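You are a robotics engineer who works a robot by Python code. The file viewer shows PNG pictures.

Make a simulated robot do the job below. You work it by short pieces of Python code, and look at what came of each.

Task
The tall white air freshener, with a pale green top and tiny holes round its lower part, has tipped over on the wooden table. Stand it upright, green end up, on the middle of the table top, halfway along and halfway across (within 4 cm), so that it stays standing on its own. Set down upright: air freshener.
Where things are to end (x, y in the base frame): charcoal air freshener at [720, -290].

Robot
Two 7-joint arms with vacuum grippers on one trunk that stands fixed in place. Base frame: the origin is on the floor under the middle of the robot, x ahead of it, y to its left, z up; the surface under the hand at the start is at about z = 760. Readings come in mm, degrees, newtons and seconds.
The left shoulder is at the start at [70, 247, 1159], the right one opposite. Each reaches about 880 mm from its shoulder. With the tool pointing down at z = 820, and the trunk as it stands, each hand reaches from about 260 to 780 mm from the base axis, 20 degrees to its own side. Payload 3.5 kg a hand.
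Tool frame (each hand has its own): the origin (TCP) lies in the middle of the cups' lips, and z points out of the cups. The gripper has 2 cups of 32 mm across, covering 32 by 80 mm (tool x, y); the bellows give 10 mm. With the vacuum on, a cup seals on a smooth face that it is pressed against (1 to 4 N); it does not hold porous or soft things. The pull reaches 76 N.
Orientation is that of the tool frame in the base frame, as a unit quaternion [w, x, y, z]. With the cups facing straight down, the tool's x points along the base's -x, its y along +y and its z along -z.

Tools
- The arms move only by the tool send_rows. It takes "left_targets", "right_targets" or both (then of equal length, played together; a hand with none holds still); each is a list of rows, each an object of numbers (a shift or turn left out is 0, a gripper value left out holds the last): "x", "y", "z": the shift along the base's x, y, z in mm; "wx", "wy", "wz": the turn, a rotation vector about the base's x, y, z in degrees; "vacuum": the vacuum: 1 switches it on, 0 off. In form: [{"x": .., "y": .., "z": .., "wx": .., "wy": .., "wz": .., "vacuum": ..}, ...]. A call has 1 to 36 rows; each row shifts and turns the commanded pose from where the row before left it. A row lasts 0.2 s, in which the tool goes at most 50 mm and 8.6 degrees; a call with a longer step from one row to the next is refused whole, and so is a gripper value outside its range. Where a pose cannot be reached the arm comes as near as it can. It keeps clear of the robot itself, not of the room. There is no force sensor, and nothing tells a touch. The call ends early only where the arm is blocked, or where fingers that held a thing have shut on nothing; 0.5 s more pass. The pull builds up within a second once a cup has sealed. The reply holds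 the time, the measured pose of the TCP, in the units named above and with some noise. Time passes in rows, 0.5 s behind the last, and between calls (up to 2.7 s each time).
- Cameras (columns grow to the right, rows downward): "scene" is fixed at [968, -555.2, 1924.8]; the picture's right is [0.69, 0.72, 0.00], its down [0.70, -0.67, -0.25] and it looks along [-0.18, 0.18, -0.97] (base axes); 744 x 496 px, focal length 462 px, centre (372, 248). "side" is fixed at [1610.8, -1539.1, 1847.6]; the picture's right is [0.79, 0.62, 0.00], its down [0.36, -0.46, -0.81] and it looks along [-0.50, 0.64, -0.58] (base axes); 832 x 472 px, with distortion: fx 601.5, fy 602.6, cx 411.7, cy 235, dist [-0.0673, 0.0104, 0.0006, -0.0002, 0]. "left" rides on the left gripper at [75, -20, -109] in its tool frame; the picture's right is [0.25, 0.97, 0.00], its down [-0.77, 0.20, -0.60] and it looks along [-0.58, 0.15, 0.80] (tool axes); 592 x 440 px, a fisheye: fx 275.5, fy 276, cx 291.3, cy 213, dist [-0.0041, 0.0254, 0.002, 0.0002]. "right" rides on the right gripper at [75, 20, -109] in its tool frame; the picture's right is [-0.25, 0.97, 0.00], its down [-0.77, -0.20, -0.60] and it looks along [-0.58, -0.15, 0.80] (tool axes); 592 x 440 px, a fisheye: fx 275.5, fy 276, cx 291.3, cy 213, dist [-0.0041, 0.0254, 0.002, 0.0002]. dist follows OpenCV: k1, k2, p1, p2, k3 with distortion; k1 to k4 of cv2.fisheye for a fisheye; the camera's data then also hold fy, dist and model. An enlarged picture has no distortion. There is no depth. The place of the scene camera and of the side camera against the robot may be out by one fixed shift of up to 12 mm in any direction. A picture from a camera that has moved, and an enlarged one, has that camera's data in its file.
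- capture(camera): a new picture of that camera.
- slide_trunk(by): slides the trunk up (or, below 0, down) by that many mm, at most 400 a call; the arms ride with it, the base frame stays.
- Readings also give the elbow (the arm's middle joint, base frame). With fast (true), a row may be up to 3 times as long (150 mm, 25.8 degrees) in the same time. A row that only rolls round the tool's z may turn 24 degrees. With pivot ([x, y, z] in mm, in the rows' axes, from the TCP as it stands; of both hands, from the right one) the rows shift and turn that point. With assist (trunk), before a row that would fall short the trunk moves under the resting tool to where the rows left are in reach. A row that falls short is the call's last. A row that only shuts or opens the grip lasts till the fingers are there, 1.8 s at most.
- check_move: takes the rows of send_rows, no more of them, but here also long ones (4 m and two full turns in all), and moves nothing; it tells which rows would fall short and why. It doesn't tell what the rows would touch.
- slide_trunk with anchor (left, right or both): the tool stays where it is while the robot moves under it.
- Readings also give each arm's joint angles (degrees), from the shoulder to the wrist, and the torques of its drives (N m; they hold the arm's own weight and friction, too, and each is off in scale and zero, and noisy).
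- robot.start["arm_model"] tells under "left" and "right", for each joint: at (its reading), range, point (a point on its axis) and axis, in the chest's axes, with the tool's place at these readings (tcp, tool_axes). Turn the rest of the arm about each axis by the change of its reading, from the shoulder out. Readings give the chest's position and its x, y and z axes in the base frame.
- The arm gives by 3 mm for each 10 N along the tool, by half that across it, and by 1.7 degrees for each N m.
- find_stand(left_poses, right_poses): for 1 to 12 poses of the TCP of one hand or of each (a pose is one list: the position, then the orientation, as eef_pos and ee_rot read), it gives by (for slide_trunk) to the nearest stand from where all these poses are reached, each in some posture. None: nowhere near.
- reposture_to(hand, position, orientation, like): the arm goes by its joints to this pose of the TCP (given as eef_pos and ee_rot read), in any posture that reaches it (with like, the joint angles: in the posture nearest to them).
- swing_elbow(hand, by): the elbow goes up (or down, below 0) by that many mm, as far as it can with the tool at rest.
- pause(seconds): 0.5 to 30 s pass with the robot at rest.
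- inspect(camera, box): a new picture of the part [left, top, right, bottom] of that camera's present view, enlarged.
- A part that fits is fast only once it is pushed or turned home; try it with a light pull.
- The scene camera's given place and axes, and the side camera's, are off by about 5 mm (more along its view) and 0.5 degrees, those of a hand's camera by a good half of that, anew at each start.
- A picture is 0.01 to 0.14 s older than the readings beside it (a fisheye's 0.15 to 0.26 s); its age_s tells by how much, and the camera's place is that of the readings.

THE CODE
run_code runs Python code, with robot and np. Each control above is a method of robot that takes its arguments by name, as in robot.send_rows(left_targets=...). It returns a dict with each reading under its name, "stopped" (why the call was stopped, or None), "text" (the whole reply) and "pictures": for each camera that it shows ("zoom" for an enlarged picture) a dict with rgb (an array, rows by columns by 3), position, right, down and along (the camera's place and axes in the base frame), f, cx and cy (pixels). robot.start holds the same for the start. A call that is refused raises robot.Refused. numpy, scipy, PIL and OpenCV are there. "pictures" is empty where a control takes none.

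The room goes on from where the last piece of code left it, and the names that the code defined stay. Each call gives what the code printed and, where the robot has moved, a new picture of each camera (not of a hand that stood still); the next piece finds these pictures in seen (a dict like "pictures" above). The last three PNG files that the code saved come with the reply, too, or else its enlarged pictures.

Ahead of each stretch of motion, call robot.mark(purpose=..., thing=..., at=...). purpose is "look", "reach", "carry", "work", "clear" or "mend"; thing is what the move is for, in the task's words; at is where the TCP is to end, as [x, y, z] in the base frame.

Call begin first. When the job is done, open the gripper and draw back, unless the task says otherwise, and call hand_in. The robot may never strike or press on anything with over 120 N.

Request:
begin()

```text
The code runs in /workdir/runs/start0.
time_s: 0.0
left_eef_pos: [529.1, 1.5, 1035.0]
left_ee_rot: [-0.001, 0.0, 1.0, 0.0]
left_joint angles: [133.7, -4.2, 47.8, 89.0, 44.5, -44.3, 4.7]
left_joint torques: [17.85, 3.07, 4.19, -5.6, 0.17, -0.18, 0.03]
left_elbow: [341.8, 197.5, 1389.9]
right_eef_pos: [509.3, -379.4, 1010.7]
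right_ee_rot: [0.0, 0.0, 1.0, 0.0]
right_joint angles: [148.8, 17.2, -4.5, 106.9, 15.7, -38.7, -23.0]
right_joint torques: [15.54, -7.31, 0.69, -5.1, 0.19, 0.08, -0.22]
right_elbow: [273.4, -355.4, 1433.2]
trunk travel left (down, up): [-655.0, 185.0]
chest position: [0.7, -0.7, 1160.0]
chest axes: [[1.0, -0.0002, -0.0002], [0.0002, 1.0, 0.0001], [0.0002, -0.0001, 1.0]]
at 0 s; pictures: scene, right, left, side
```

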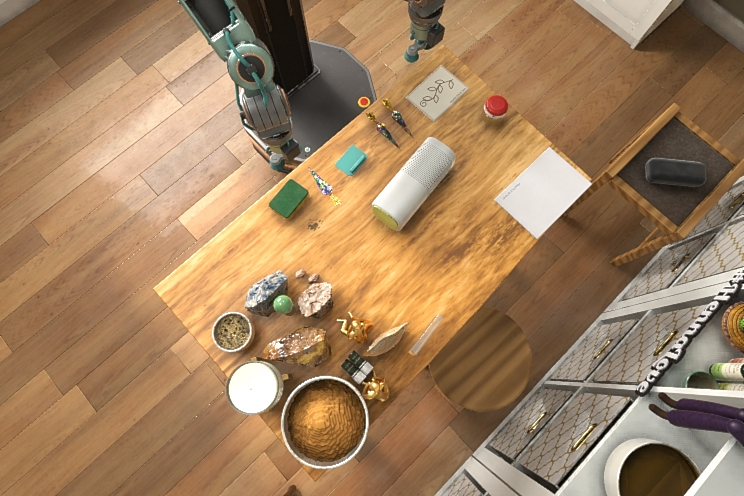

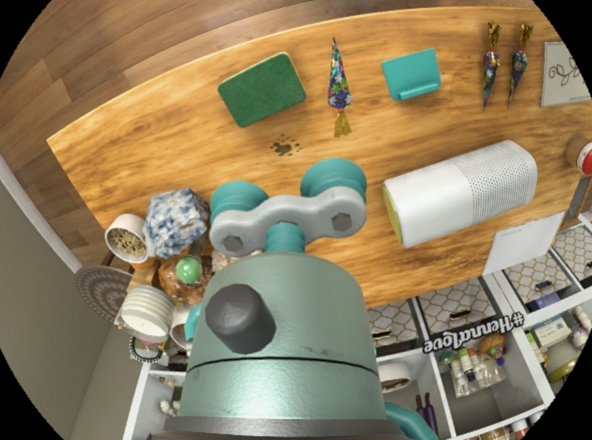

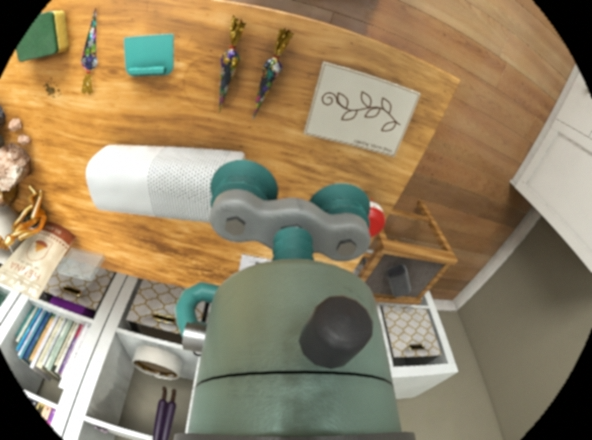

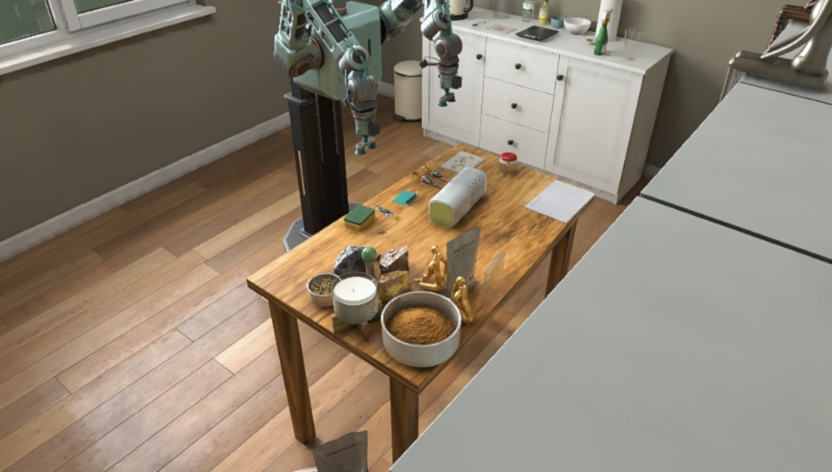

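```python
import json
from PIL import Image
s=robot.start
print(s.keys())
print(s['arm_model'])
for k,p in s['pictures'].items():
    print(k,{a:b for a,b in p.items() if a!='rgb'})
z1=robot.inspect(camera='scene',box=[350,120,490,245])
z2=robot.inspect(camera='side',box=[405,150,515,240])
z3=robot.inspect(camera='right',box=[370,120,560,270])
for z in (z1,z2,z3):
    print({a:b for a,b in z['pictures']['zoom'].items() if a!='rgb'}, z['pictures']['zoom']['rgb'].shape)
```

```text
dict_keys(['stopped', 'text', 'time_s', 'left_eef_pos', 'left_ee_rot', 'left_joint angles', 'left_joint torques', 'left_elbow', 'right_eef_pos', 'right_ee_rot', 'right_joint angles', 'right_joint torques', 'right_elbow', 'trunk travel left (down, up)', 'chest position', 'chest axes', 'pictures', 'arm_model'])
{'left': {'at': [133.73, -4.16, 47.81, 88.97, 44.54, -44.33, 4.73], 'range': [[-66.0, 170.0], [-23.0, 147.0], [-147.0, 147.0], [2.0, 144.0], [-84.0, 84.0], [-115.0, 115.0], [-172.0, 172.0]], 'point': [[69.8, 174.4, 0.1], [69.8, 246.9, 0.1], [147.0, 239.1, 74.0], [340.4, 198.0, 230.2], [474.9, 6.7, 121.4], [529.0, 2.2, 65.8], [529.0, 2.2, 10.8]], 'axis': [[0.0, -1.0, 0.0001], [-0.6914, 0.0001, 0.7224], [-0.7205, 0.0724, -0.6896], [0.5475, 0.6698, -0.5017], [0.7127, -0.059, 0.6989], [-0.0826, -0.9966, 0.0001], [-0.0002, 0.0001, 1.0]], 'slides': [False, False, False, False, False, False, False], 'tcp': [529.0, 2.1, -124.2], 'tool_axes': [[-1.0, 0.0002, -0.0002], [0.0002, 1.0, -0.0001], [0.0002, -0.0001, -1.0]]}, 'right': {'at': [148.76, 17.21, -4.5, 106.9, 15.72, -38.71, -22.98], 'range': [[-66.0, 170.0], [-23.0, 147.0], [-147.0, 147.0], [2.0, 144.0], [-84.0, 84.0], [-115.0, 115.0], [-172.0, 172.0]], 'point': [[69.8, -174.0, 0.1], [69.8, -246.6, 0.1], [122.9, -278.2, 87.7], [272.9, -354.5, 275.3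], [464.2, -360.4, 102.4], [509.0, -379.4, 41.8], [509.0, -379.4, -13.2]], 'axis': [[0.0, -1.0, 0.0001], [0.8551, -0.0001, -0.5185], [0.4953, -0.2957, 0.8169], [0.22, 0.9523, 0.2113], [-0.7182, 0.3047, -0.6256], [-0.3907, -0.9205, 0.0001], [0.0002, -0.0002, -1.0]], 'slides': [False, False, False, False, False, False, False], 'tcp': [509.0, -379.4, -148.2], 'tool_axes': [[-1.0, 0.0002, -0.0002], [0.0002, 1.0, -0.0002], [0.0002, -0.0002, -1.0]]}}
scene {'position': array([ 968. , -555.2, 1924.8]), 'right': array([0.6915, 0.7224, 0.    ]), 'down': array([ 0.6988, -0.6688, -0.2538]), 'along': array([-0.1833,  0.1755, -0.9673]), 'f': 461.9, 'cx': 372.0, 'cy': 248.0, 'age_s': 0.033}
right {'position': array([ 434.6, -361.9, 1119.6]), 'right': array([ 2.531e-01,  9.674e-01, -2.000e-04]), 'down': array([ 0.7712, -0.2017,  0.6038]), 'along': array([ 0.5841, -0.1531, -0.7971]), 'f': 275.5, 'cx': 291.3, 'cy': 213.0, 'fy': 276.0, 'dist': array([-0.0041,  0.0254,  0.002 ,  0.0002]), 'model': 'fisheye', 'age_s': 0.193}
left {'position': array([ 454.8,  -16.8, 1144.7]), 'right': array([-2.511e-01,  9.680e-01, -5.000e-04]), 'down': array([0.7711, 0.2004, 0.6044]), 'along': array([ 0.5851,  0.1514, -0.7967]), 'f': 275.5, 'cx': 291.3, 'cy': 213.0, 'fy': 276.0, 'dist': array([-0.0041,  0.0254,  0.002 ,  0.0002]), 'model': 'fisheye', 'age_s': 0.199}
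side {'position': array([ 1610.8, -1539.1,  1847.6]), 'right': array([0.7851, 0.6194, 0.    ]), 'down': array([ 0.3621, -0.4589, -0.8113]), 'along': array([-0.5025,  0.637 , -0.5846]), 'f': 601.5, 'cx': 411.7, 'cy': 235.0, 'fy': 602.6, 'dist': array([-0.0673,  0.0104,  0.0006, -0.0002,  0.    ]), 'model': 'radial', 'age_s': 0.045}
{'position': array([ 968. , -555.2, 1924.8]), 'right': array([0.6915, 0.7224, 0.    ]), 'down': array([ 0.6988, -0.6688, -0.2538]), 'along': array([-0.1833,  0.1755, -0.9673]), 'f': 1832.8, 'cx': 181.5, 'cy': 507.9, 'age_s': 0.033} (496, 744, 3)
{'position': array([ 1610.8, -1539.1,  1847.6]), 'right': array([0.7851, 0.6194, 0.    ]), 'down': array([ 0.3621, -0.4589, -0.8113]), 'along': array([-0.5025,  0.637 , -0.5846]), 'f': 3159.6, 'cx': 161.3, 'cy': 447.1, 'age_s': 0.045} (474, 832, 3)
{'position': array([ 434.6, -361.9, 1119.6]), 'right': array([ 2.531e-01,  9.674e-01, -2.000e-04]), 'down': array([ 0.7712, -0.2017,  0.6038]), 'along': array([ 0.5841, -0.1531, -0.7971]), 'f': 492.5, 'cx': -145.1, 'cy': 347.6, 'age_s': 0.193} (592, 592, 3)
at 0 s; pictures: 002_zoom.png, 003_zoom.png, 004_zoom.png
```

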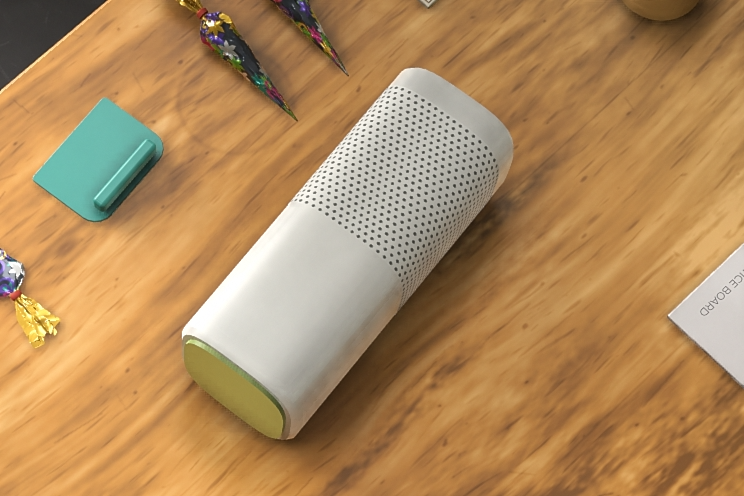

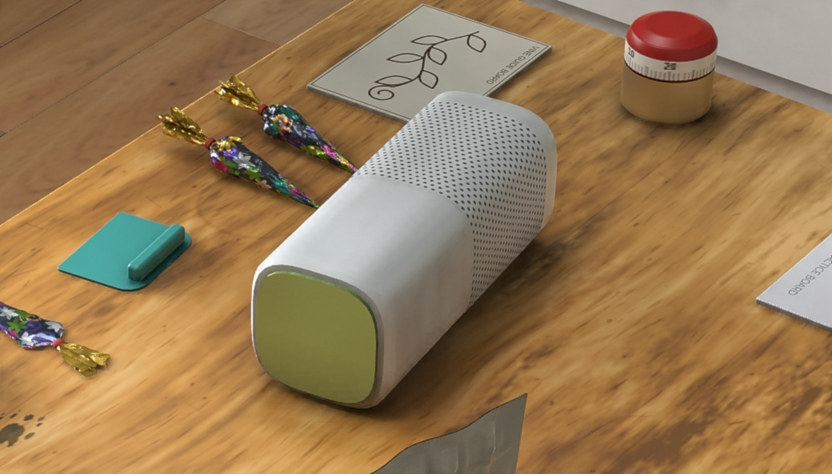

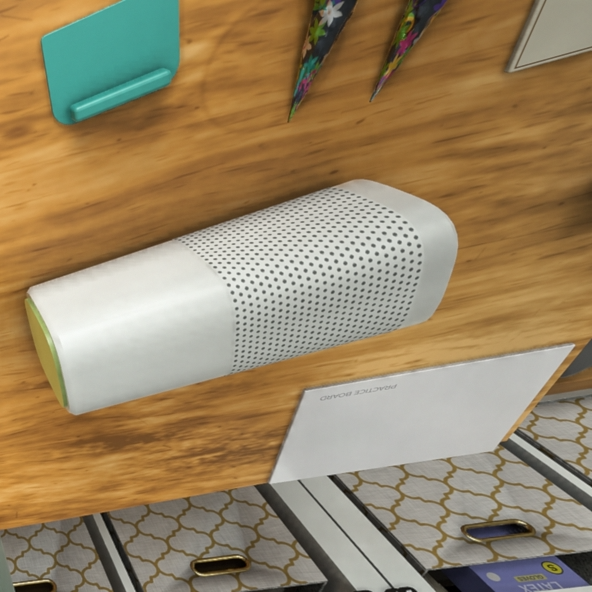

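```python
import cv2
from scipy.spatial.transform import Rotation as Rot
from scipy.optimize import least_squares
np.set_printoptions(precision=2,suppress=True)
def axes(p): 
    return np.array([p['right'],p['down'],p['along']],float)
def ray(p,u,v):
    fx=p['f'];fy=p.get('fy',fx)
    K=np.array([[fx,0,p['cx']],[0,fy,p['cy']],[0,0,1.]])
    m=p.get('model')
    pt=np.array([[[u,v]]],float)
    if m=='fisheye': xy=cv2.fisheye.undistortPoints(pt,K,np.array(p['dist'],float))[0,0]
    elif m: xy=cv2.undistortPoints(pt,K,np.array(p['dist'],float))[0,0]
    else: xy=[(u-p['cx'])/fx,(v-p['cy'])/fy]
    d=axes(p).T@np.array([xy[0],xy[1],1.]); return np.array(p['position'],float),d/np.linalg.norm(d)
def onz(p,u,v,z):
    o,d=ray(p,u,v); return o+d*(z-o[2])/d[2]
def tri(*obs):
    A=np.zeros((3,3));b=np.zeros(3);R=[]
    for p,u,v in obs:
        o,d=ray(p,u,v);M=np.eye(3)-np.outer(d,d);A+=M;b+=M@o;R.append((o,M))
    x=np.linalg.solve(A,b); return x,[round(float(np.linalg.norm(M@(x-o))),1) for o,M in R]
def proj(p,X):
    X=np.atleast_2d(np.array(X,float)); c=(X-p['position'])@axes(p).T
    fx=p['f'];fy=p.get('fy',fx)
    K=np.array([[fx,0,p['cx']],[0,fy,p['cy']],[0,0,1.]]);m=p.get('model')
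    if m=='fisheye': return cv2.fisheye.projectPoints(c[None],np.zeros(3),np.zeros(3),K,np.array(p['dist'],float))[0][0]
    if m: return cv2.projectPoints(c,np.zeros(3),np.zeros(3),K,np.array(p['dist'],float))[0][:,0]
    return np.c_[c[:,0]/c[:,2]*fx+p['cx'],c[:,1]/c[:,2]*fy+p['cy']]
P=s['pictures']
Z1,Z2,Z3=[z['pictures']['zoom'] for z in (z1,z2,z3)]
print('tip cone A',tri((Z1,297,121),(Z3,289,123)))
print('tip cone B',tri((Z1,348,75),(Z3,370,102)))
print('board corner',tri((Z1,668,316),(Z2,756,300),(Z3,304,389)))
print('teal corner',tri((Z1,33,179),(Z2,58,268),(Z3,42,37)))
print('table corners', tri((P['scene'],153,288),(P['side'],247,281),(P['right'],47,141)), tri((P['scene'],441,44),(P['side'],461,143),(P['left'],460,79)))
for uv in [(153,288),(441,44),(593,181),(314,481)]: print(onz(P['scene'],*uv,760))
for uv in [(247,281),(461,143),(419,385)]: print(onz(P['side'],*uv,760))
z4=robot.inspect(camera='left',box=[70,110,270,250]); Z4=z4['pictures']['zoom']
z5=robot.inspect(camera='scene',box=[140,20,620,490]); Z5=z5['pictures']['zoom']
z6=robot.inspect(camera='side',box=[230,130,620,400]); Z6=z6['pictures']['zoom']
```

```text
tip cone A (array([595.33, -84.76, 741.76]), [1.5, 1.5])
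tip cone B (array([594.77, -33.34, 741.46]), [1.4, 1.4])
board corner (array([873.81,  -7.27, 755.4 ]), [5.2, 9.2, 6.8])
teal corner (array([ 501.97, -251.95,  758.3 ]), [5.0, 9.4, 9.1])
table corners (array([ 436.83, -815.56,  756.28]), [5.2, 8.6, 5.5]) (array([435.82, 245.11, 754.49]), [7.0, 12.6, 7.6])
[ 437.4  -820.04  760.  ]
[438.68 233.12 760.  ]
[1025.82  218.61  760.  ]
[1055.6 -823.8  760. ]
[ 449.21 -813.84  760.  ]
[445.32 251.61 760.  ]
[1054.84 -807.09  760.  ]
at 0 s; pictures: 005_zoom.png, 006_zoom.png, 007_zoom.png
```

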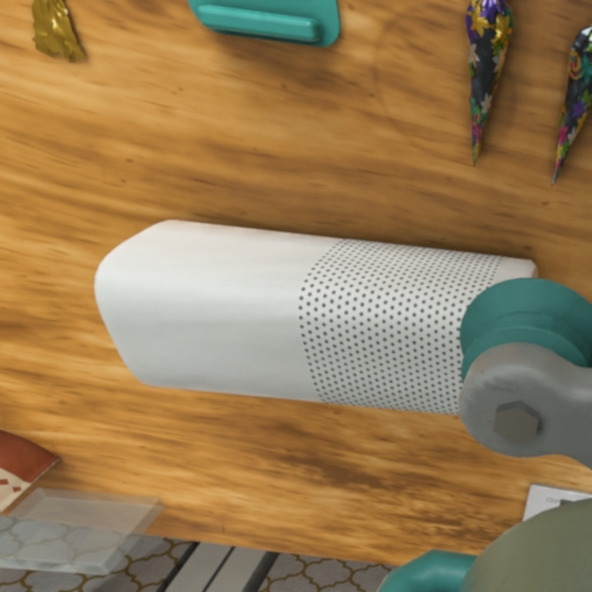

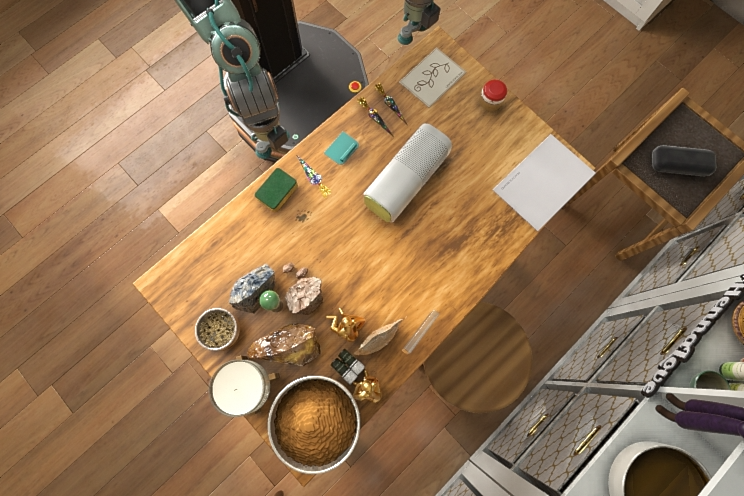

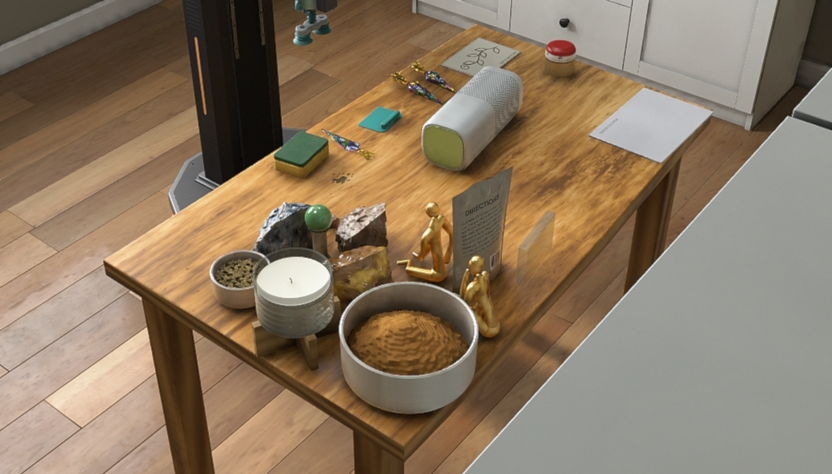

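```python
def ortho(p,z,x0=400,x1=1100,y0=-860,y1=290,res=1.0):
    xs=np.arange(x0,x1,res);ys=np.arange(y0,y1,res)
    Y,X=np.meshgrid(ys,xs)
    pts=np.c_[X.ravel(),Y.ravel(),np.full(X.size,z)]
    uv=proj(p,pts).astype(np.float32)
    return cv2.remap(np.ascontiguousarray(p['rgb']),uv[:,0].reshape(X.shape),uv[:,1].reshape(X.shape),cv2.INTER_CUBIC)
O={k:ortho(P[k],760) for k in P}
Image.fromarray(np.vstack([O['scene'],O['side']])).save('o1.png')
Image.fromarray(np.vstack([O['left'],O['right']])).save('o2.png')
```

```text
at 0 s; pictures: o1.png, o2.png
```

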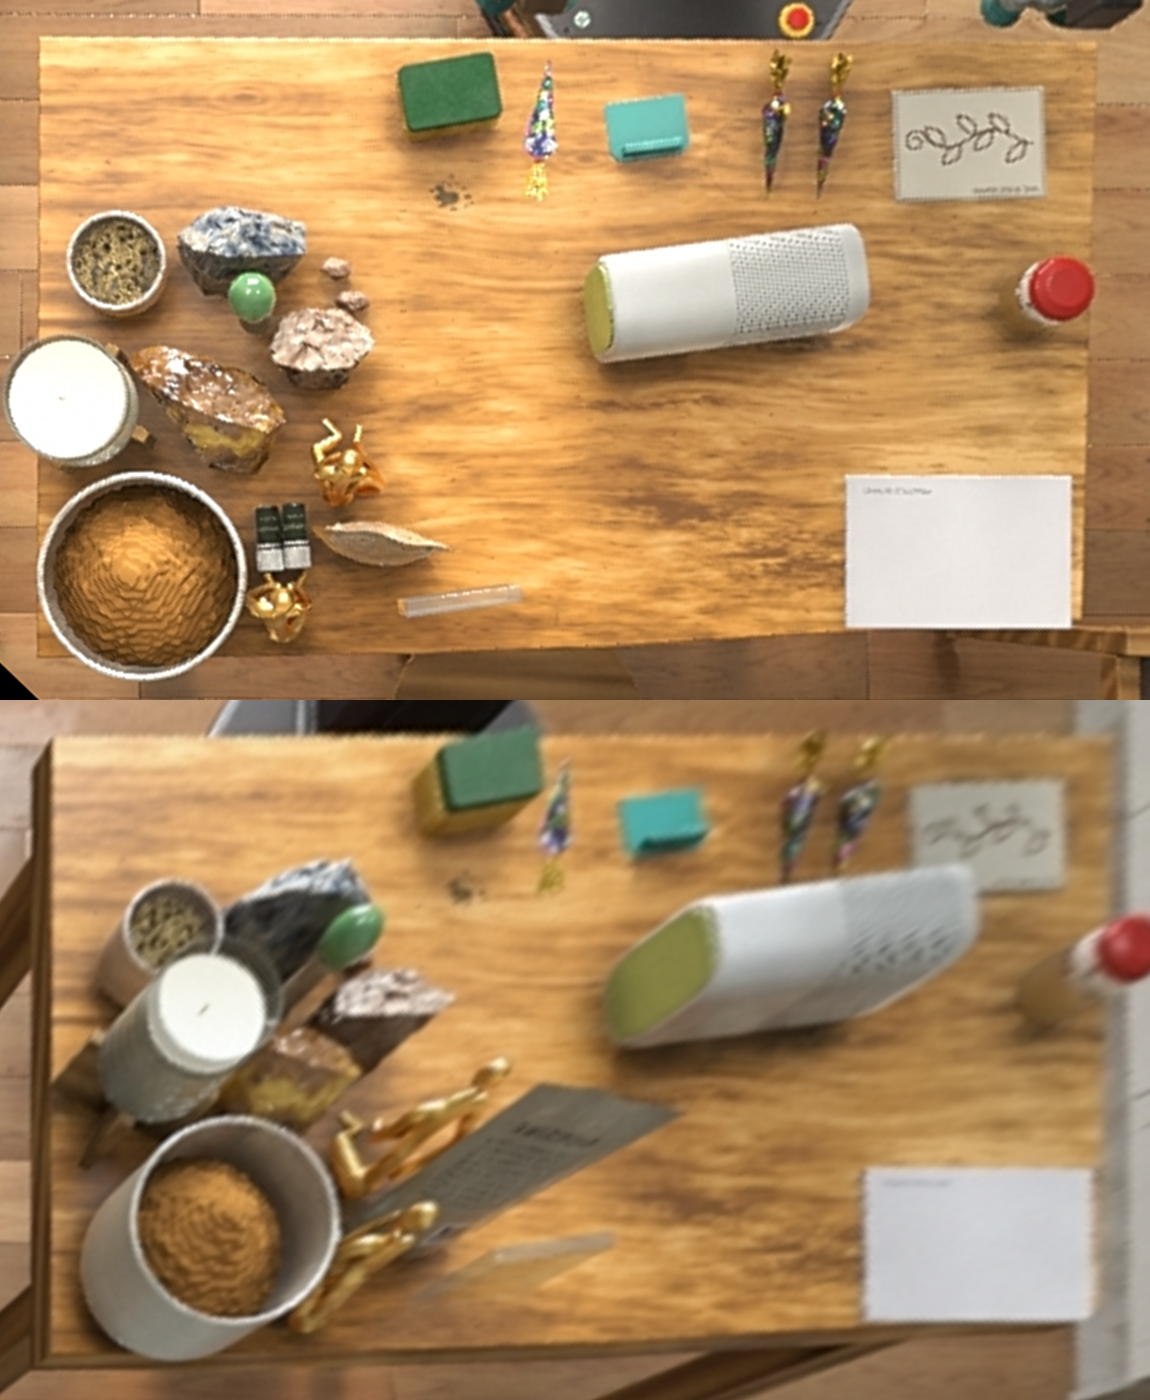

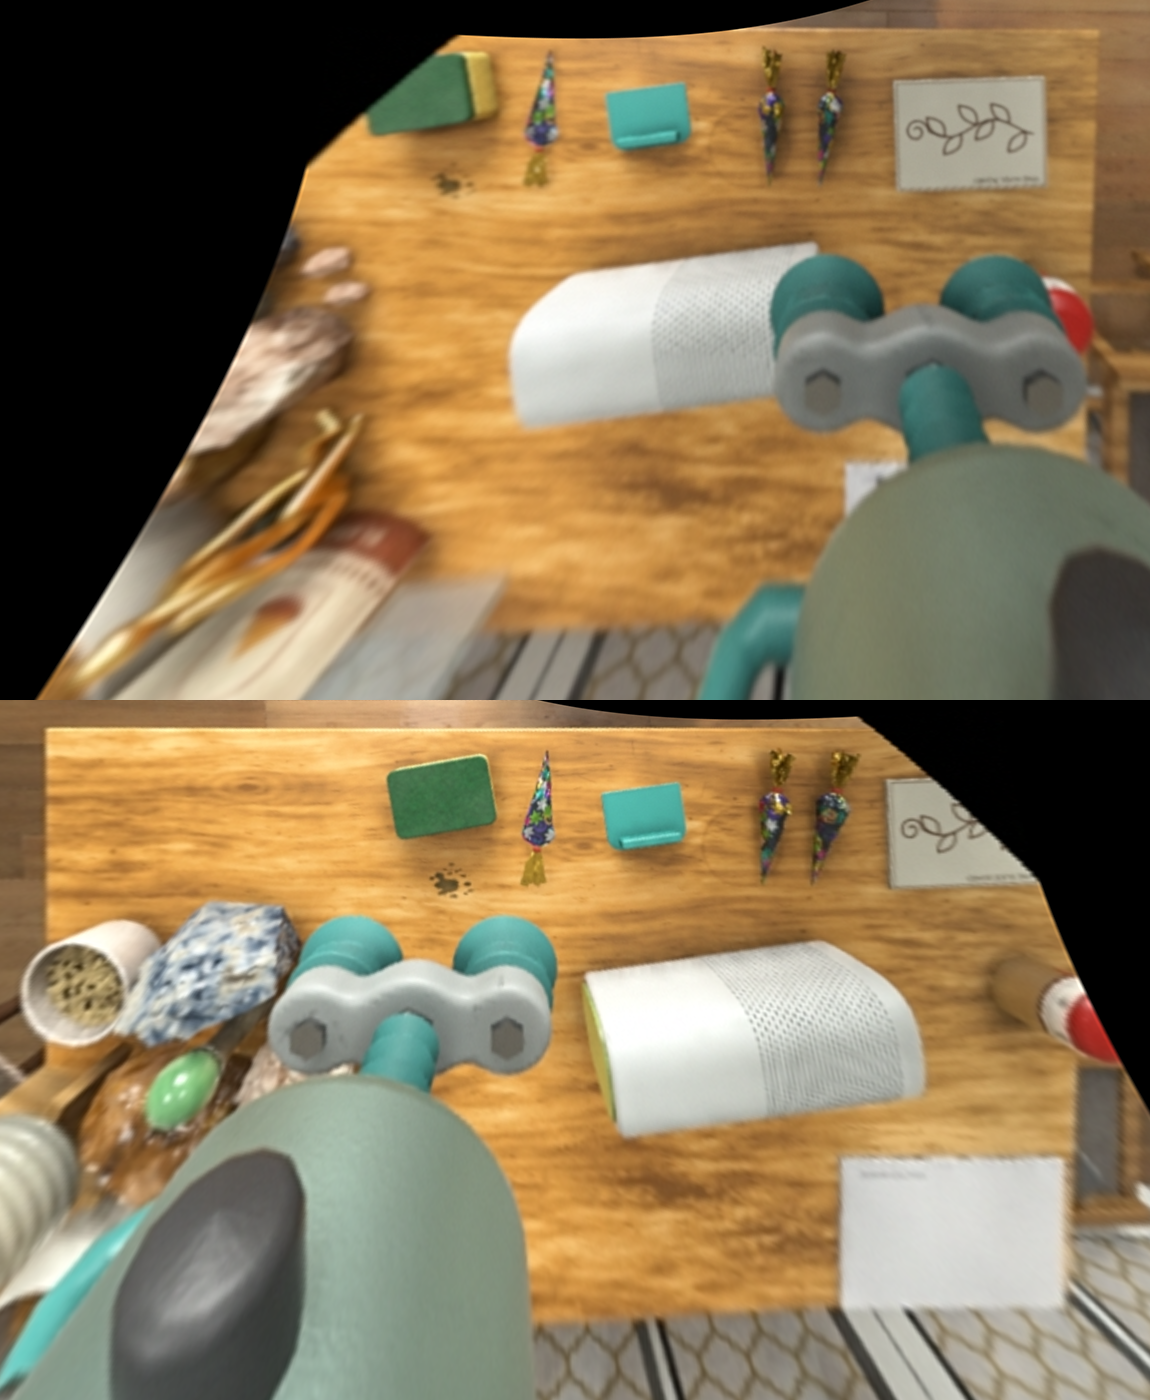

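```python
x0,y0=400,-860
def hp(im):
    g=cv2.cvtColor(im,cv2.COLOR_RGB2GRAY).astype(np.float32)
    return cv2.GaussianBlur(g,(0,0),2)-cv2.GaussianBlur(g,(0,0),12)
G={k:hp(O[k]) for k in O}
feats={'stain':((451,192),['side','left','right']),'teal1':((606,104),['side','left','right']),'teal2':((685,96),['side','left','right']),
'vine':((965,135),['left','side']),'vine2':((915,142),['right','left']),'vc1':((892,91),['side','left']),'vc2':((1044,87),['side','left']),'vc3':((1045,198),['side','left']),'vc4':((896,200),['left','right']),
'b1':((846,475),['side','right']),'b2':((1071,476),['side','right']),'w1':((745,505),['side','right']),'w2':((690,545),['side','right','left']),'w3':((250,100),['side','right']),'w4':((120,130),['side','right']),'w5':((600,460),['right','left']),'w6':((740,440),['right','left','side'])}
obs=[]
for n,((u,v),cams) in feats.items():
    h=26;T=G['scene'][v-h:v+h+1,u-h:u+h+1]
    ob={'scene':proj(P['scene'],[x0+v,y0+u,760])[0]}
    for c in cams:
        r=28
        S=G[c][v-h-r:v+h+r+1,u-h-r:u+h+r+1]
        m=cv2.matchTemplate(S,T,cv2.TM_CCOEFF_NORMED);_,mx,_,loc=cv2.minMaxLoc(m)
        du,dv=loc[0]-r,loc[1]-r
        print(n,c,'dx',dv,'dy',du,round(mx,2),end=' | ')
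        if mx>0.7: ob[c]=proj(P[c],[x0+v+dv,y0+u+du,760])[0]
    print()
    if len(ob)>1: obs.append((n,ob,[x0+v,y0+u]))
cams=['scene','side','left','right']
def corr(p,d):
    q=dict(p);R=Rot.from_rotvec(np.radians(d[3:]))
    q['position']=np.array(p['position'])+d[:3]
    for k in('right','down','along'): q[k]=R.apply(p[k])
    return q
def res(x):
    D=x[:24].reshape(4,6);zt=x[24];pts=x[25:].reshape(-1,2);r=[]
    C={c:corr(P[c],D[i]) for i,c in enumerate(cams)}
    for (n,ob,_),xy in zip(obs,pts):
        dz=0 if n[0] in 'ws' else 2
        for c,uv in ob.items(): r+=list((proj(C[c],[*xy,zt+dz])[0]-uv)/0.6)
    for i,c in enumerate(cams):
        r+=list(D[i,:3]/(7 if i<2 else 1.8))+list(D[i,3:]/(0.35 if i<2 else 0.2))
    r.append((zt-760)/6)
    return np.array(r)
sol=least_squares(res,np.r_[np.zeros(24),760,np.array([o[2] for o in obs]).ravel()],loss='soft_l1')
D={c:sol.x[i*6:i*6+6] for i,c in enumerate(cams)};zt=sol.x[24]
print(D,zt,np.sqrt(np.mean(sol.fun**2)), np.sqrt(np.diag(np.linalg.inv(sol.jac.T@sol.jac)))[24])
```

```text
stain side dx -4 dy 14 0.96 | stain left dx -12 dy 2 0.98 | stain right dx -13 dy 0 0.99 | 
teal1 side dx -4 dy 12 0.95 | teal1 left dx -12 dy 3 0.98 | teal1 right dx -12 dy -3 0.98 | 
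teal2 side dx -4 dy 15 0.95 | teal2 left dx -12 dy 4 0.96 | teal2 right dx -12 dy -4 0.99 | 
vine left dx -10 dy 1 0.98 | vine side dx -8 dy 19 0.79 | 
vine2 right dx -12 dy -5 0.95 | vine2 left dx -10 dy 1 0.96 | 
vc1 side dx -6 dy 17 0.9 | vc1 left dx -11 dy 1 0.96 | 
vc2 side dx -7 dy 20 0.93 | vc2 left dx -11 dy 2 0.97 | 
vc3 side dx -8 dy 19 0.86 | vc3 left dx -11 dy 1 0.91 | 
vc4 left dx -11 dy 1 0.89 | vc4 right dx -13 dy -4 0.9 | 
b1 side dx -6 dy 20 0.92 | b1 right dx -17 dy -4 0.84 | 
b2 side dx -6 dy 20 0.81 | b2 right dx -19 dy -8 0.8 | 
w1 side dx -5 dy 15 0.98 | w1 right dx -21 dy -4 0.97 | 
w2 side dx -5 dy 15 0.97 | w2 right dx -21 dy -3 0.94 | w2 left dx -16 dy 2 0.91 | 
w3 side dx -2 dy 14 0.96 | w3 right dx -10 dy 3 0.99 | 
w4 side dx -2 dy 14 0.96 | w4 right dx -10 dy 5 0.98 | 
w5 right dx -19 dy -4 0.71 | w5 left dx -14 dy 3 0.71 | 
w6 right dx -19 dy -5 0.68 | w6 left dx -14 dy 2 0.82 | w6 side dx -5 dy 15 0.97 | 
{'scene': array([-5.29, -1.36, -3.96,  0.13,  0.17,  0.12]), 'side': array([ 0.42, -9.68, -0.42, -0.18,  0.1 ,  0.12]), 'left': array([ 0.43, -0.84, -0.45,  0.  ,  0.04,  0.2 ]), 'right': array([-0.17,  1.67,  1.25,  0.03, -0.13, -0.08])} 755.2450759476257 0.43679306571166715 2.531300357585886
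at 0 s; pictures: none, as the robot has not moved
```

```python
ZZ={'scene':corr(Z1,D['scene']),'side':corr(Z2,D['side']),'right':corr(Z3,D['right']),'left':corr(Z4,D['left'])}
sil={'scene':[(183,330),(235,268),(290,203),(350,131),(402,71),(414,68),(432,72),(470,95),(500,118),(511,135),(513,155),(507,173),(460,235),(402,308),(345,378),(296,435),(283,439),(262,433),(225,409),(196,383),(185,362)],
'side':[(258,266),(300,224),(355,170),(400,128),(438,94),(455,91),(490,97),(530,110),(548,125),(556,150),(556,190),(550,220),(540,234),(470,307),(420,361),(380,402),(362,408),(320,399),(280,383),(260,363),(252,330),(252,290)],
'right':[(30,287),(100,264),(178,238),(270,208),(350,181),(366,180),(410,194),(440,209),(456,232),(456,260),(446,295),(431,319),(340,345),(232,373),(150,394),(76,414),(60,400),(40,357),(26,310)],
'left':[(168,220),(250,229),(340,239),(440,249),(528,260),(140,232),(110,254),(96,278),(97,302),(112,343),(130,372),(146,385),(230,393),(320,401),(420,411)]}
def body(par,n=96):
    cx,cy,yaw,L,W,H,e,zb,ch=par
    t=np.linspace(0,2*np.pi,n,endpoint=False)
    r=(np.abs(np.cos(t))**e+np.abs(np.sin(t))**e)**(-1/e)
    a=np.array([-np.sin(np.radians(yaw)),np.cos(np.radians(yaw)),0]);b=np.array([a[1],-a[0],0]);c=np.array([cx,cy,zb+H/2])
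    out=[]
    for l,i in((-L/2,ch),(-L/2+ch,0),(L/2-3,0),(L/2,3)):
        out.append(c+l*a+np.outer(r*np.cos(t)*(W/2-i),b)+np.outer(r*np.sin(t)*(H/2-i),[0,0,1]))
    return np.vstack(out)
from scipy.spatial import ConvexHull
def rs(par):
    B=body(par);r=[]
    for k,pts in sil.items():
        uv=proj(ZZ[k],B);eq=ConvexHull(uv).equations
        sc=np.dot(B.mean(0)-ZZ[k]['position'],ZZ[k]['along'])/ZZ[k]['f']
        r+=list((np.array(pts)@eq[:,:2].T+eq[:,2]).max(1)*sc)
    return np.array(r)
f=least_squares(rs,[700,-150,7,245,95,95,4,zt,5],loss='soft_l1');par=f.x
print(par,np.sqrt(np.mean(f.fun**2)),'top',par[7]+par[5])
a=np.array([-np.sin(np.radians(par[2])),np.cos(np.radians(par[2])),0]);b=np.array([a[1],-a[0],0]);c=np.array([par[0],par[1],par[7]+par[5]/2])
top=par[7]+par[5]
for k,uv in (('scene',(345,229)),('side',(410,184)),('right',(231,310)),('left',(302,335))):
    q=onz(ZZ[k],*uv,top)-c;print(k,'hole edge',q@a,q@b)
ims=[]
for k in ZZ:
    im=np.ascontiguousarray(ZZ[k]['rgb']).copy()
    for u,v in proj(ZZ[k],body(par)): cv2.circle(im,(int(round(u)),int(round(v))),1,(255,0,0),-1)
    cv=np.zeros((592,832,3),np.uint8);cv[:im.shape[0],:im.shape[1]]=im;ims.append(cv)
Image.fromarray(np.vstack([np.hstack(ims[:2]),np.hstack(ims[2:])])).save('fit.png')
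```

```text
code5:10: RuntimeWarning: divide by zero encountered in power
  r=(np.abs(np.cos(t))**e+np.abs(np.sin(t))**e)**(-1/e)
numpy/_core/numeric.py:995: RuntimeWarning: invalid value encountered in multiply
  return multiply(a.ravel()[:, newaxis], b.ravel()[newaxis, :], out)
code5:14: RuntimeWarning: invalid value encountered in multiply
  out.append(c+l*a+np.outer(r*np.cos(t)*(W/2-i),b)+np.outer(r*np.sin(t)*(H/2-i),[0,0,1]))
Traceback (most recent call last):
  File "code5", line 24, in <module>
    f=least_squares(rs,[700,-150,7,245,95,95,4,zt,5],loss='soft_l1');par=f.x
  File "code5", line 20, in rs
    uv=proj(ZZ[k],B);eq=ConvexHull(uv).equations
                        ~~~~~~~~~~^^^^
ValueError: Points cannot contain NaN
at 0 s; pictures: none, as the robot has not moved
```

```python
f=least_squares(rs,[700,-150,7,245,95,95,4,zt,5],bounds=([650,-200,-5,200,70,70,2,745,0],[750,-100,20,300,120,120,10,765,15]),loss='soft_l1',x_scale=[1,1,.3,1,1,1,.2,1,1]);par=f.x
print(par,np.sqrt(np.mean(f.fun**2)),'top',par[7]+par[5])
a=np.array([-np.sin(np.radians(par[2])),np.cos(np.radians(par[2])),0]);b=np.array([a[1],-a[0],0]);c=np.array([par[0],par[1],par[7]+par[5]/2])
top=par[7]+par[5]
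for k,uv in (('scene',(345,229)),('side',(410,184)),('right',(231,310)),('left',(302,335))):
    q=onz(ZZ[k],*uv,top)-c;print(k,'hole edge',q@a,q@b)
ims=[]
for k in ZZ:
    im=np.ascontiguousarray(ZZ[k]['rgb']).copy()
    for u,v in proj(ZZ[k],body(par)): cv2.circle(im,(int(round(u)),int(round(v))),1,(255,0,0),-1)
    cv=np.zeros((592,832,3),np.uint8);cv[:im.shape[0],:im.shape[1]]=im;ims.append(cv)
Image.fromarray(np.vstack([np.hstack(ims[:2]),np.hstack(ims[2:])])).save('fit.png')
```

```text
[ 696.94 -154.29    7.86  239.52   95.17   96.81    3.3   753.74    4.65] 0.8325875672255293 top 850.5522232924113
scene hole edge -5.643215544762055 -2.135430433130281
side hole edge -8.63519879720352 3.374215651361916
right hole edge -8.705047082764205 -32.26359303348661
left hole edge -4.362343086315991 -18.830730521998774
at 0 s; pictures: fit.png
```

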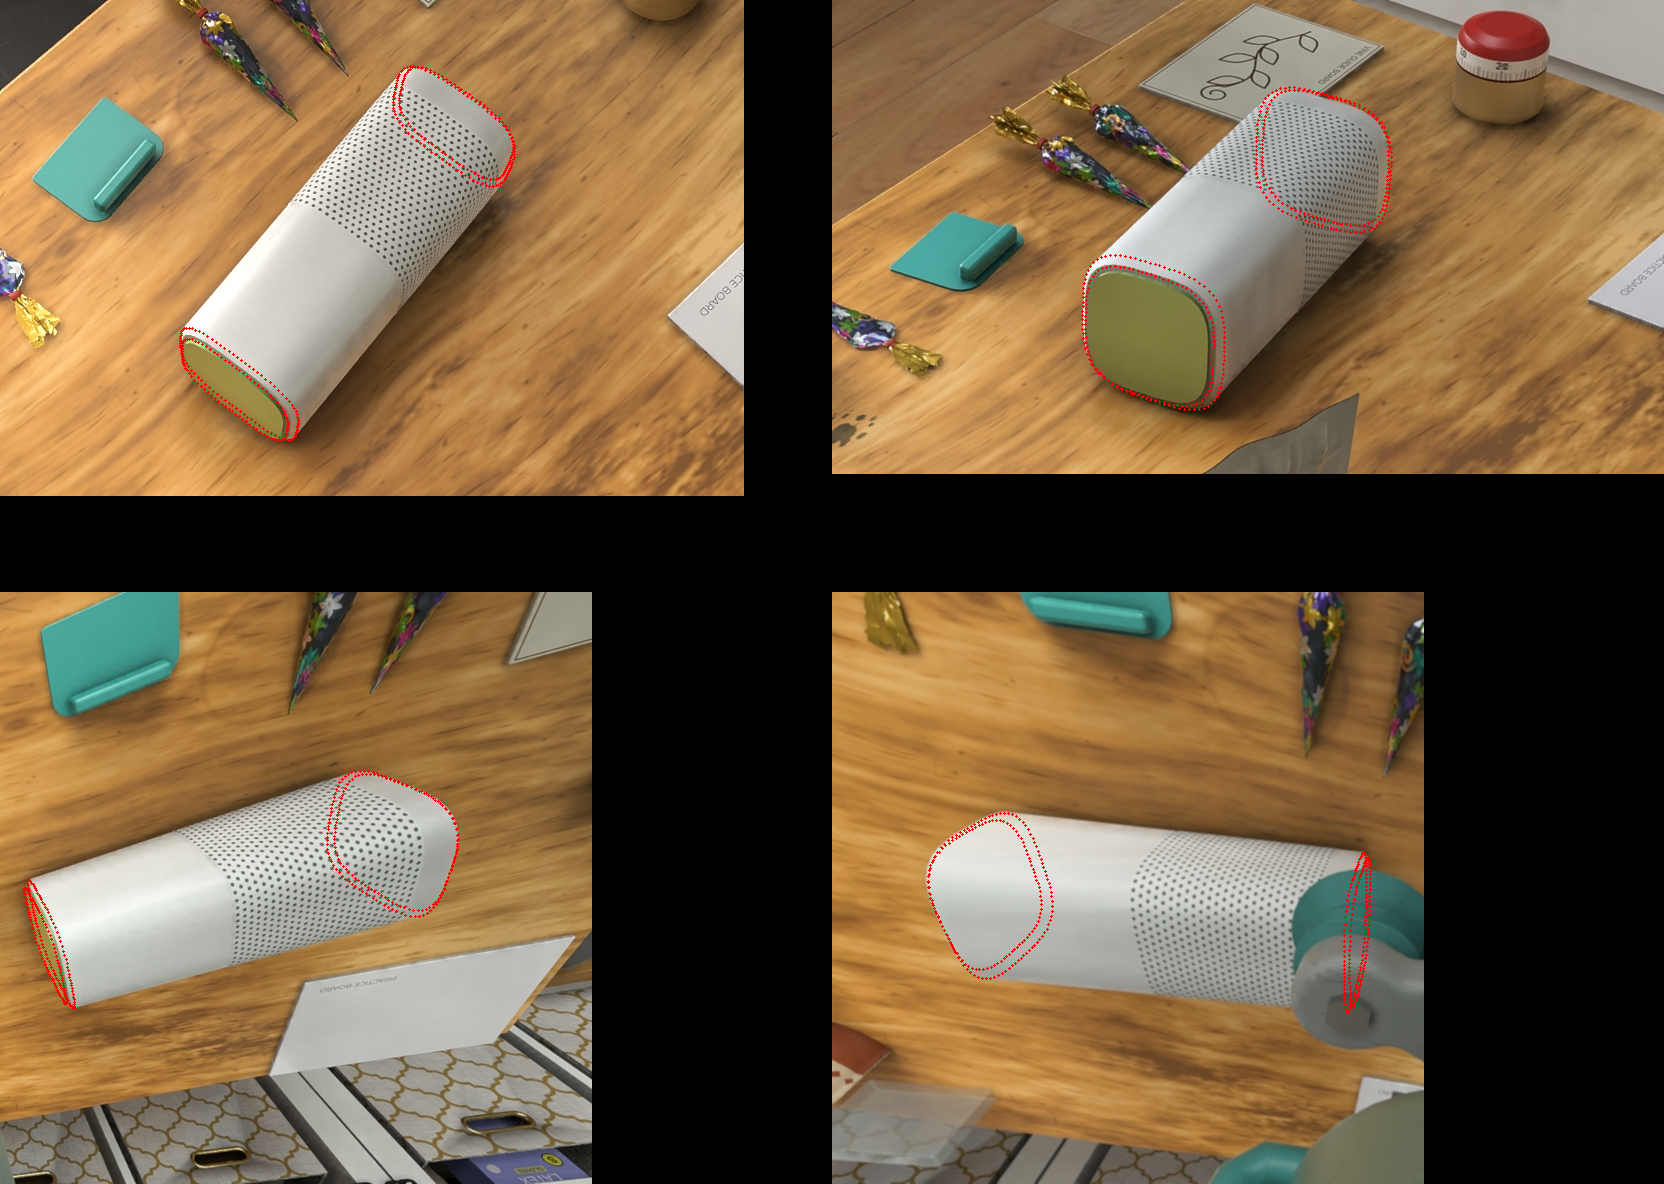

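```python
def Rq(q): return Rot.from_quat([q[1],q[2],q[3],q[0]])
def qR(R): q=R.as_quat(); return [q[3],q[0],q[1],q[2]]
def rows_from(p0,R0,poses):
    rows=[]
    for p,R in poses:
        d=np.array(p)-p0;w=np.degrees((R*R0.inv()).as_rotvec())
        rows.append(dict(x=float(d[0]),y=float(d[1]),z=float(d[2]),wx=float(w[0]),wy=float(w[1]),wz=float(w[2])));p0=np.array(p);R0=R
    return rows
p0=np.array(s['right_eef_pos']);R0=Rq(s['right_ee_rot'])
Rg=Rot.from_matrix(np.c_[-b,a,[0,0,-1]])
pg=c-54*a;pg[2]=top
print(pg)
def Rend(phi):
    z=np.array([np.cos(np.radians(phi)),np.sin(np.radians(phi)),0]);y=np.array([0,0,-1.]);return Rot.from_matrix(np.c_[np.cross(y,z),y,z]),z
from scipy.spatial.transform import Slerp
for phi in (0,-20,-40):
    Re,zd=Rend(phi);pe=np.array([722,-290,zt+174])-48*zd
    sl=Slerp([0,1],Rot.concatenate([Rg,Re]))
    poses=[(pg+[0,0,50],Rg),(pg-[0,0,4],Rg),(pg+[0,0,50],Rg)]+[((pg+[0,0,50])*(1-t)+(pe+[0,0,50])*t+[0,0,40*np.sin(np.pi*t)],sl(t)) for t in (.25,.5,.75,1)]+[(pe,Re),(pe-80*zd,Re)]
    r=robot.check_move(right_targets=rows_from(p0,R0,poses));print(phi,r['text'])
```

```text
[ 704.32 -207.78  850.55]
0 every row is in reach
-20 right hand would fall short: row 9 (row 9: joint 2, 5 at its end (1 is at the shoulder); short by 45.0 mm and 0.0 degrees; another posture of the arm reaches the last pose; with assist the robot looks for a place from which the rows are in reach)
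-40 right hand would fall short: row 6, 7, 8, 9 (row 6: the arm would meet the robot's body; short by 8.0 mm and 13.0 degrees; another posture of the arm reaches the last pose; with assist the robot looks for a place from which the rows are in reach)
at 0 s; pictures: scene, side
```

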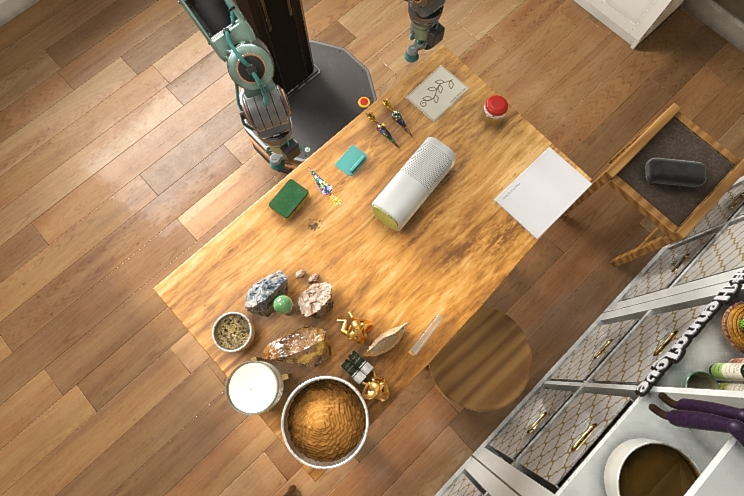

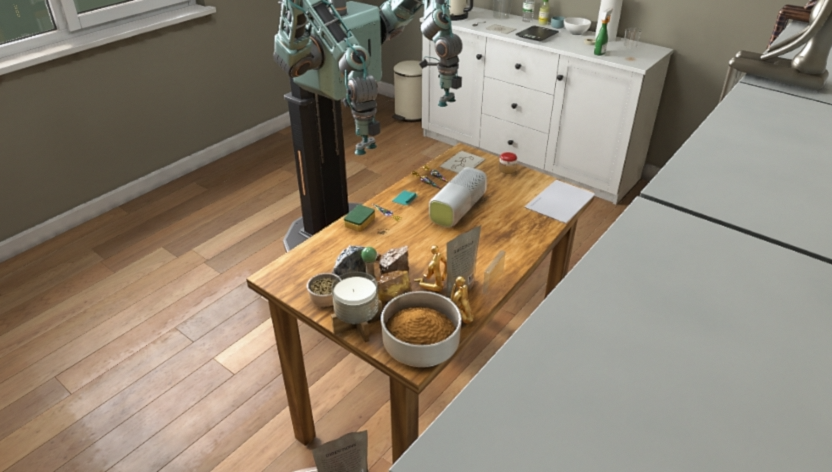

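```python
for phi in (10,20,30):
    Re,zd=Rend(phi);pe=np.array([722,-290,zt+174])-48*zd
    sl=Slerp([0,1],Rot.concatenate([Rg,Re]))
    poses=[(pg+[0,0,50],Rg),(pg-[0,0,4],Rg),(pg+[0,0,50],Rg)]+[((pg+[0,0,50])*(1-t)+(pe+[0,0,50])*t+[0,0,40*np.sin(np.pi*t)],sl(t)) for t in (.25,.5,.75,1)]+[(pe,Re),(pe-110*zd,Re)]
    r=robot.check_move(right_targets=rows_from(p0,R0,poses));print(phi,r['text'])
def bez(pts,t):
    pts=[np.array(p,float) for p in pts]
    while len(pts)>1: pts=[p*(1-t)+q*t for p,q in zip(pts,pts[1:])]
    return pts[0]
ease=lambda t:t*t*(3-2*t)
pa=pg+[0,0,40]
sl=Slerp([0,1],Rot.concatenate([R0,Rg]))
N=12
poses=[(bez([p0,pa+[-15,-12,75],pa],ease(i/N)),sl(ease(i/N))) for i in range(1,N+1)]
rows=rows_from(p0,R0,poses);print([round(np.linalg.norm([r['x'],r['y'],r['z']])) for r in rows])
robot.mark(purpose='reach',thing='air freshener',at=[float(v) for v in pg])
r1=robot.send_rows(right_targets=rows);print(r1['text'])
```

```text
10 every row is in reach
20 right hand would fall short: row 9 (row 9: joint 5, 7 at its end (1 is at the shoulder); short by 79.0 mm and 0.0 degrees; another posture of the arm reaches the last pose; with assist the robot looks for a place from which the rows are in reach)
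30 right hand would fall short: row 9 (row 9: joint 5, 7 at its end (1 is at the shoulder); short by 34.0 mm and 0.0 degrees; another posture of the arm reaches the last pose; with assist the robot looks for a place from which the rows are in reach)
[10, 26, 36, 41, 42, 38, 33, 26, 20, 14, 9, 3]
time_s: 2.8
left_eef_pos: [529.2, 1.4, 1034.9]
left_ee_rot: [-0.001, 0.0, 1.0, 0.0]
left_joint angles: [133.7, -4.2, 47.8, 88.9, 44.5, -44.4, 4.7]
left_joint torques: [17.9, 3.26, 4.72, -6.11, 0.15, -0.11, 0.02]
left_elbow: [341.8, 197.5, 1389.9]
right_eef_pos: [705.5, -208.7, 891.9]
right_ee_rot: [-0.002, -0.065, 0.998, 0.001]
right_joint angles: [109.2, -1.4, 8.4, 54.4, 12.8, -54.4, -13.9]
right_joint torques: [24.31, -1.21, -0.81, -6.06, 0.22, 0.13, -0.23]
right_elbow: [419.1, -234.6, 1248.5]
right joints allow a turn about the tool's z of: [240.0, -230.0]
trunk travel left (down, up): [-655.0, 185.0]
chest position: [0.6, -0.6, 1160.0]
chest axes: [[1.0, 0.0, -0.0001], [0.0, 1.0, 0.0001], [0.0001, -0.0001, 1.0]]
at 3 s; pictures: scene, right, side
```

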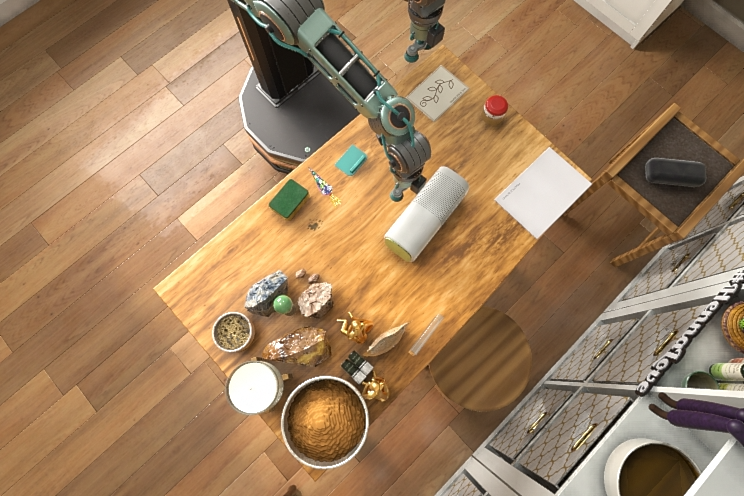

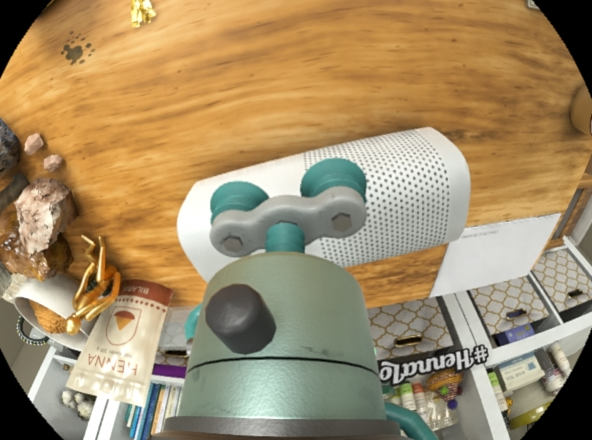

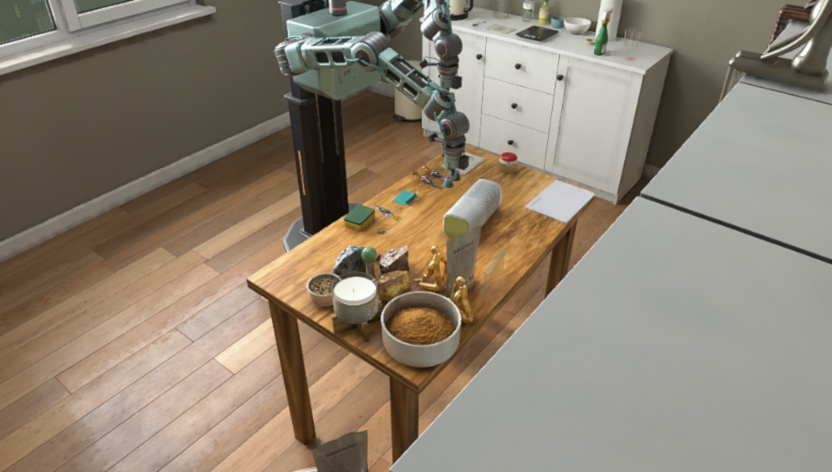

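```python
y1=robot.inspect(camera='scene',box=[360,150,500,275]);Y1=y1['pictures']['zoom']
y2=robot.inspect(camera='side',box=[418,160,528,250]);Y2=y2['pictures']['zoom']
y3=robot.inspect(camera='right',box=[165,100,485,310]);Y3=y3['pictures']['zoom']
print(y3['text'])
```

```text
1.51 times; it has an f, cx and cy of its own
at 3 s; pictures: 017_zoom.png, 018_zoom.png, 019_zoom.png
```

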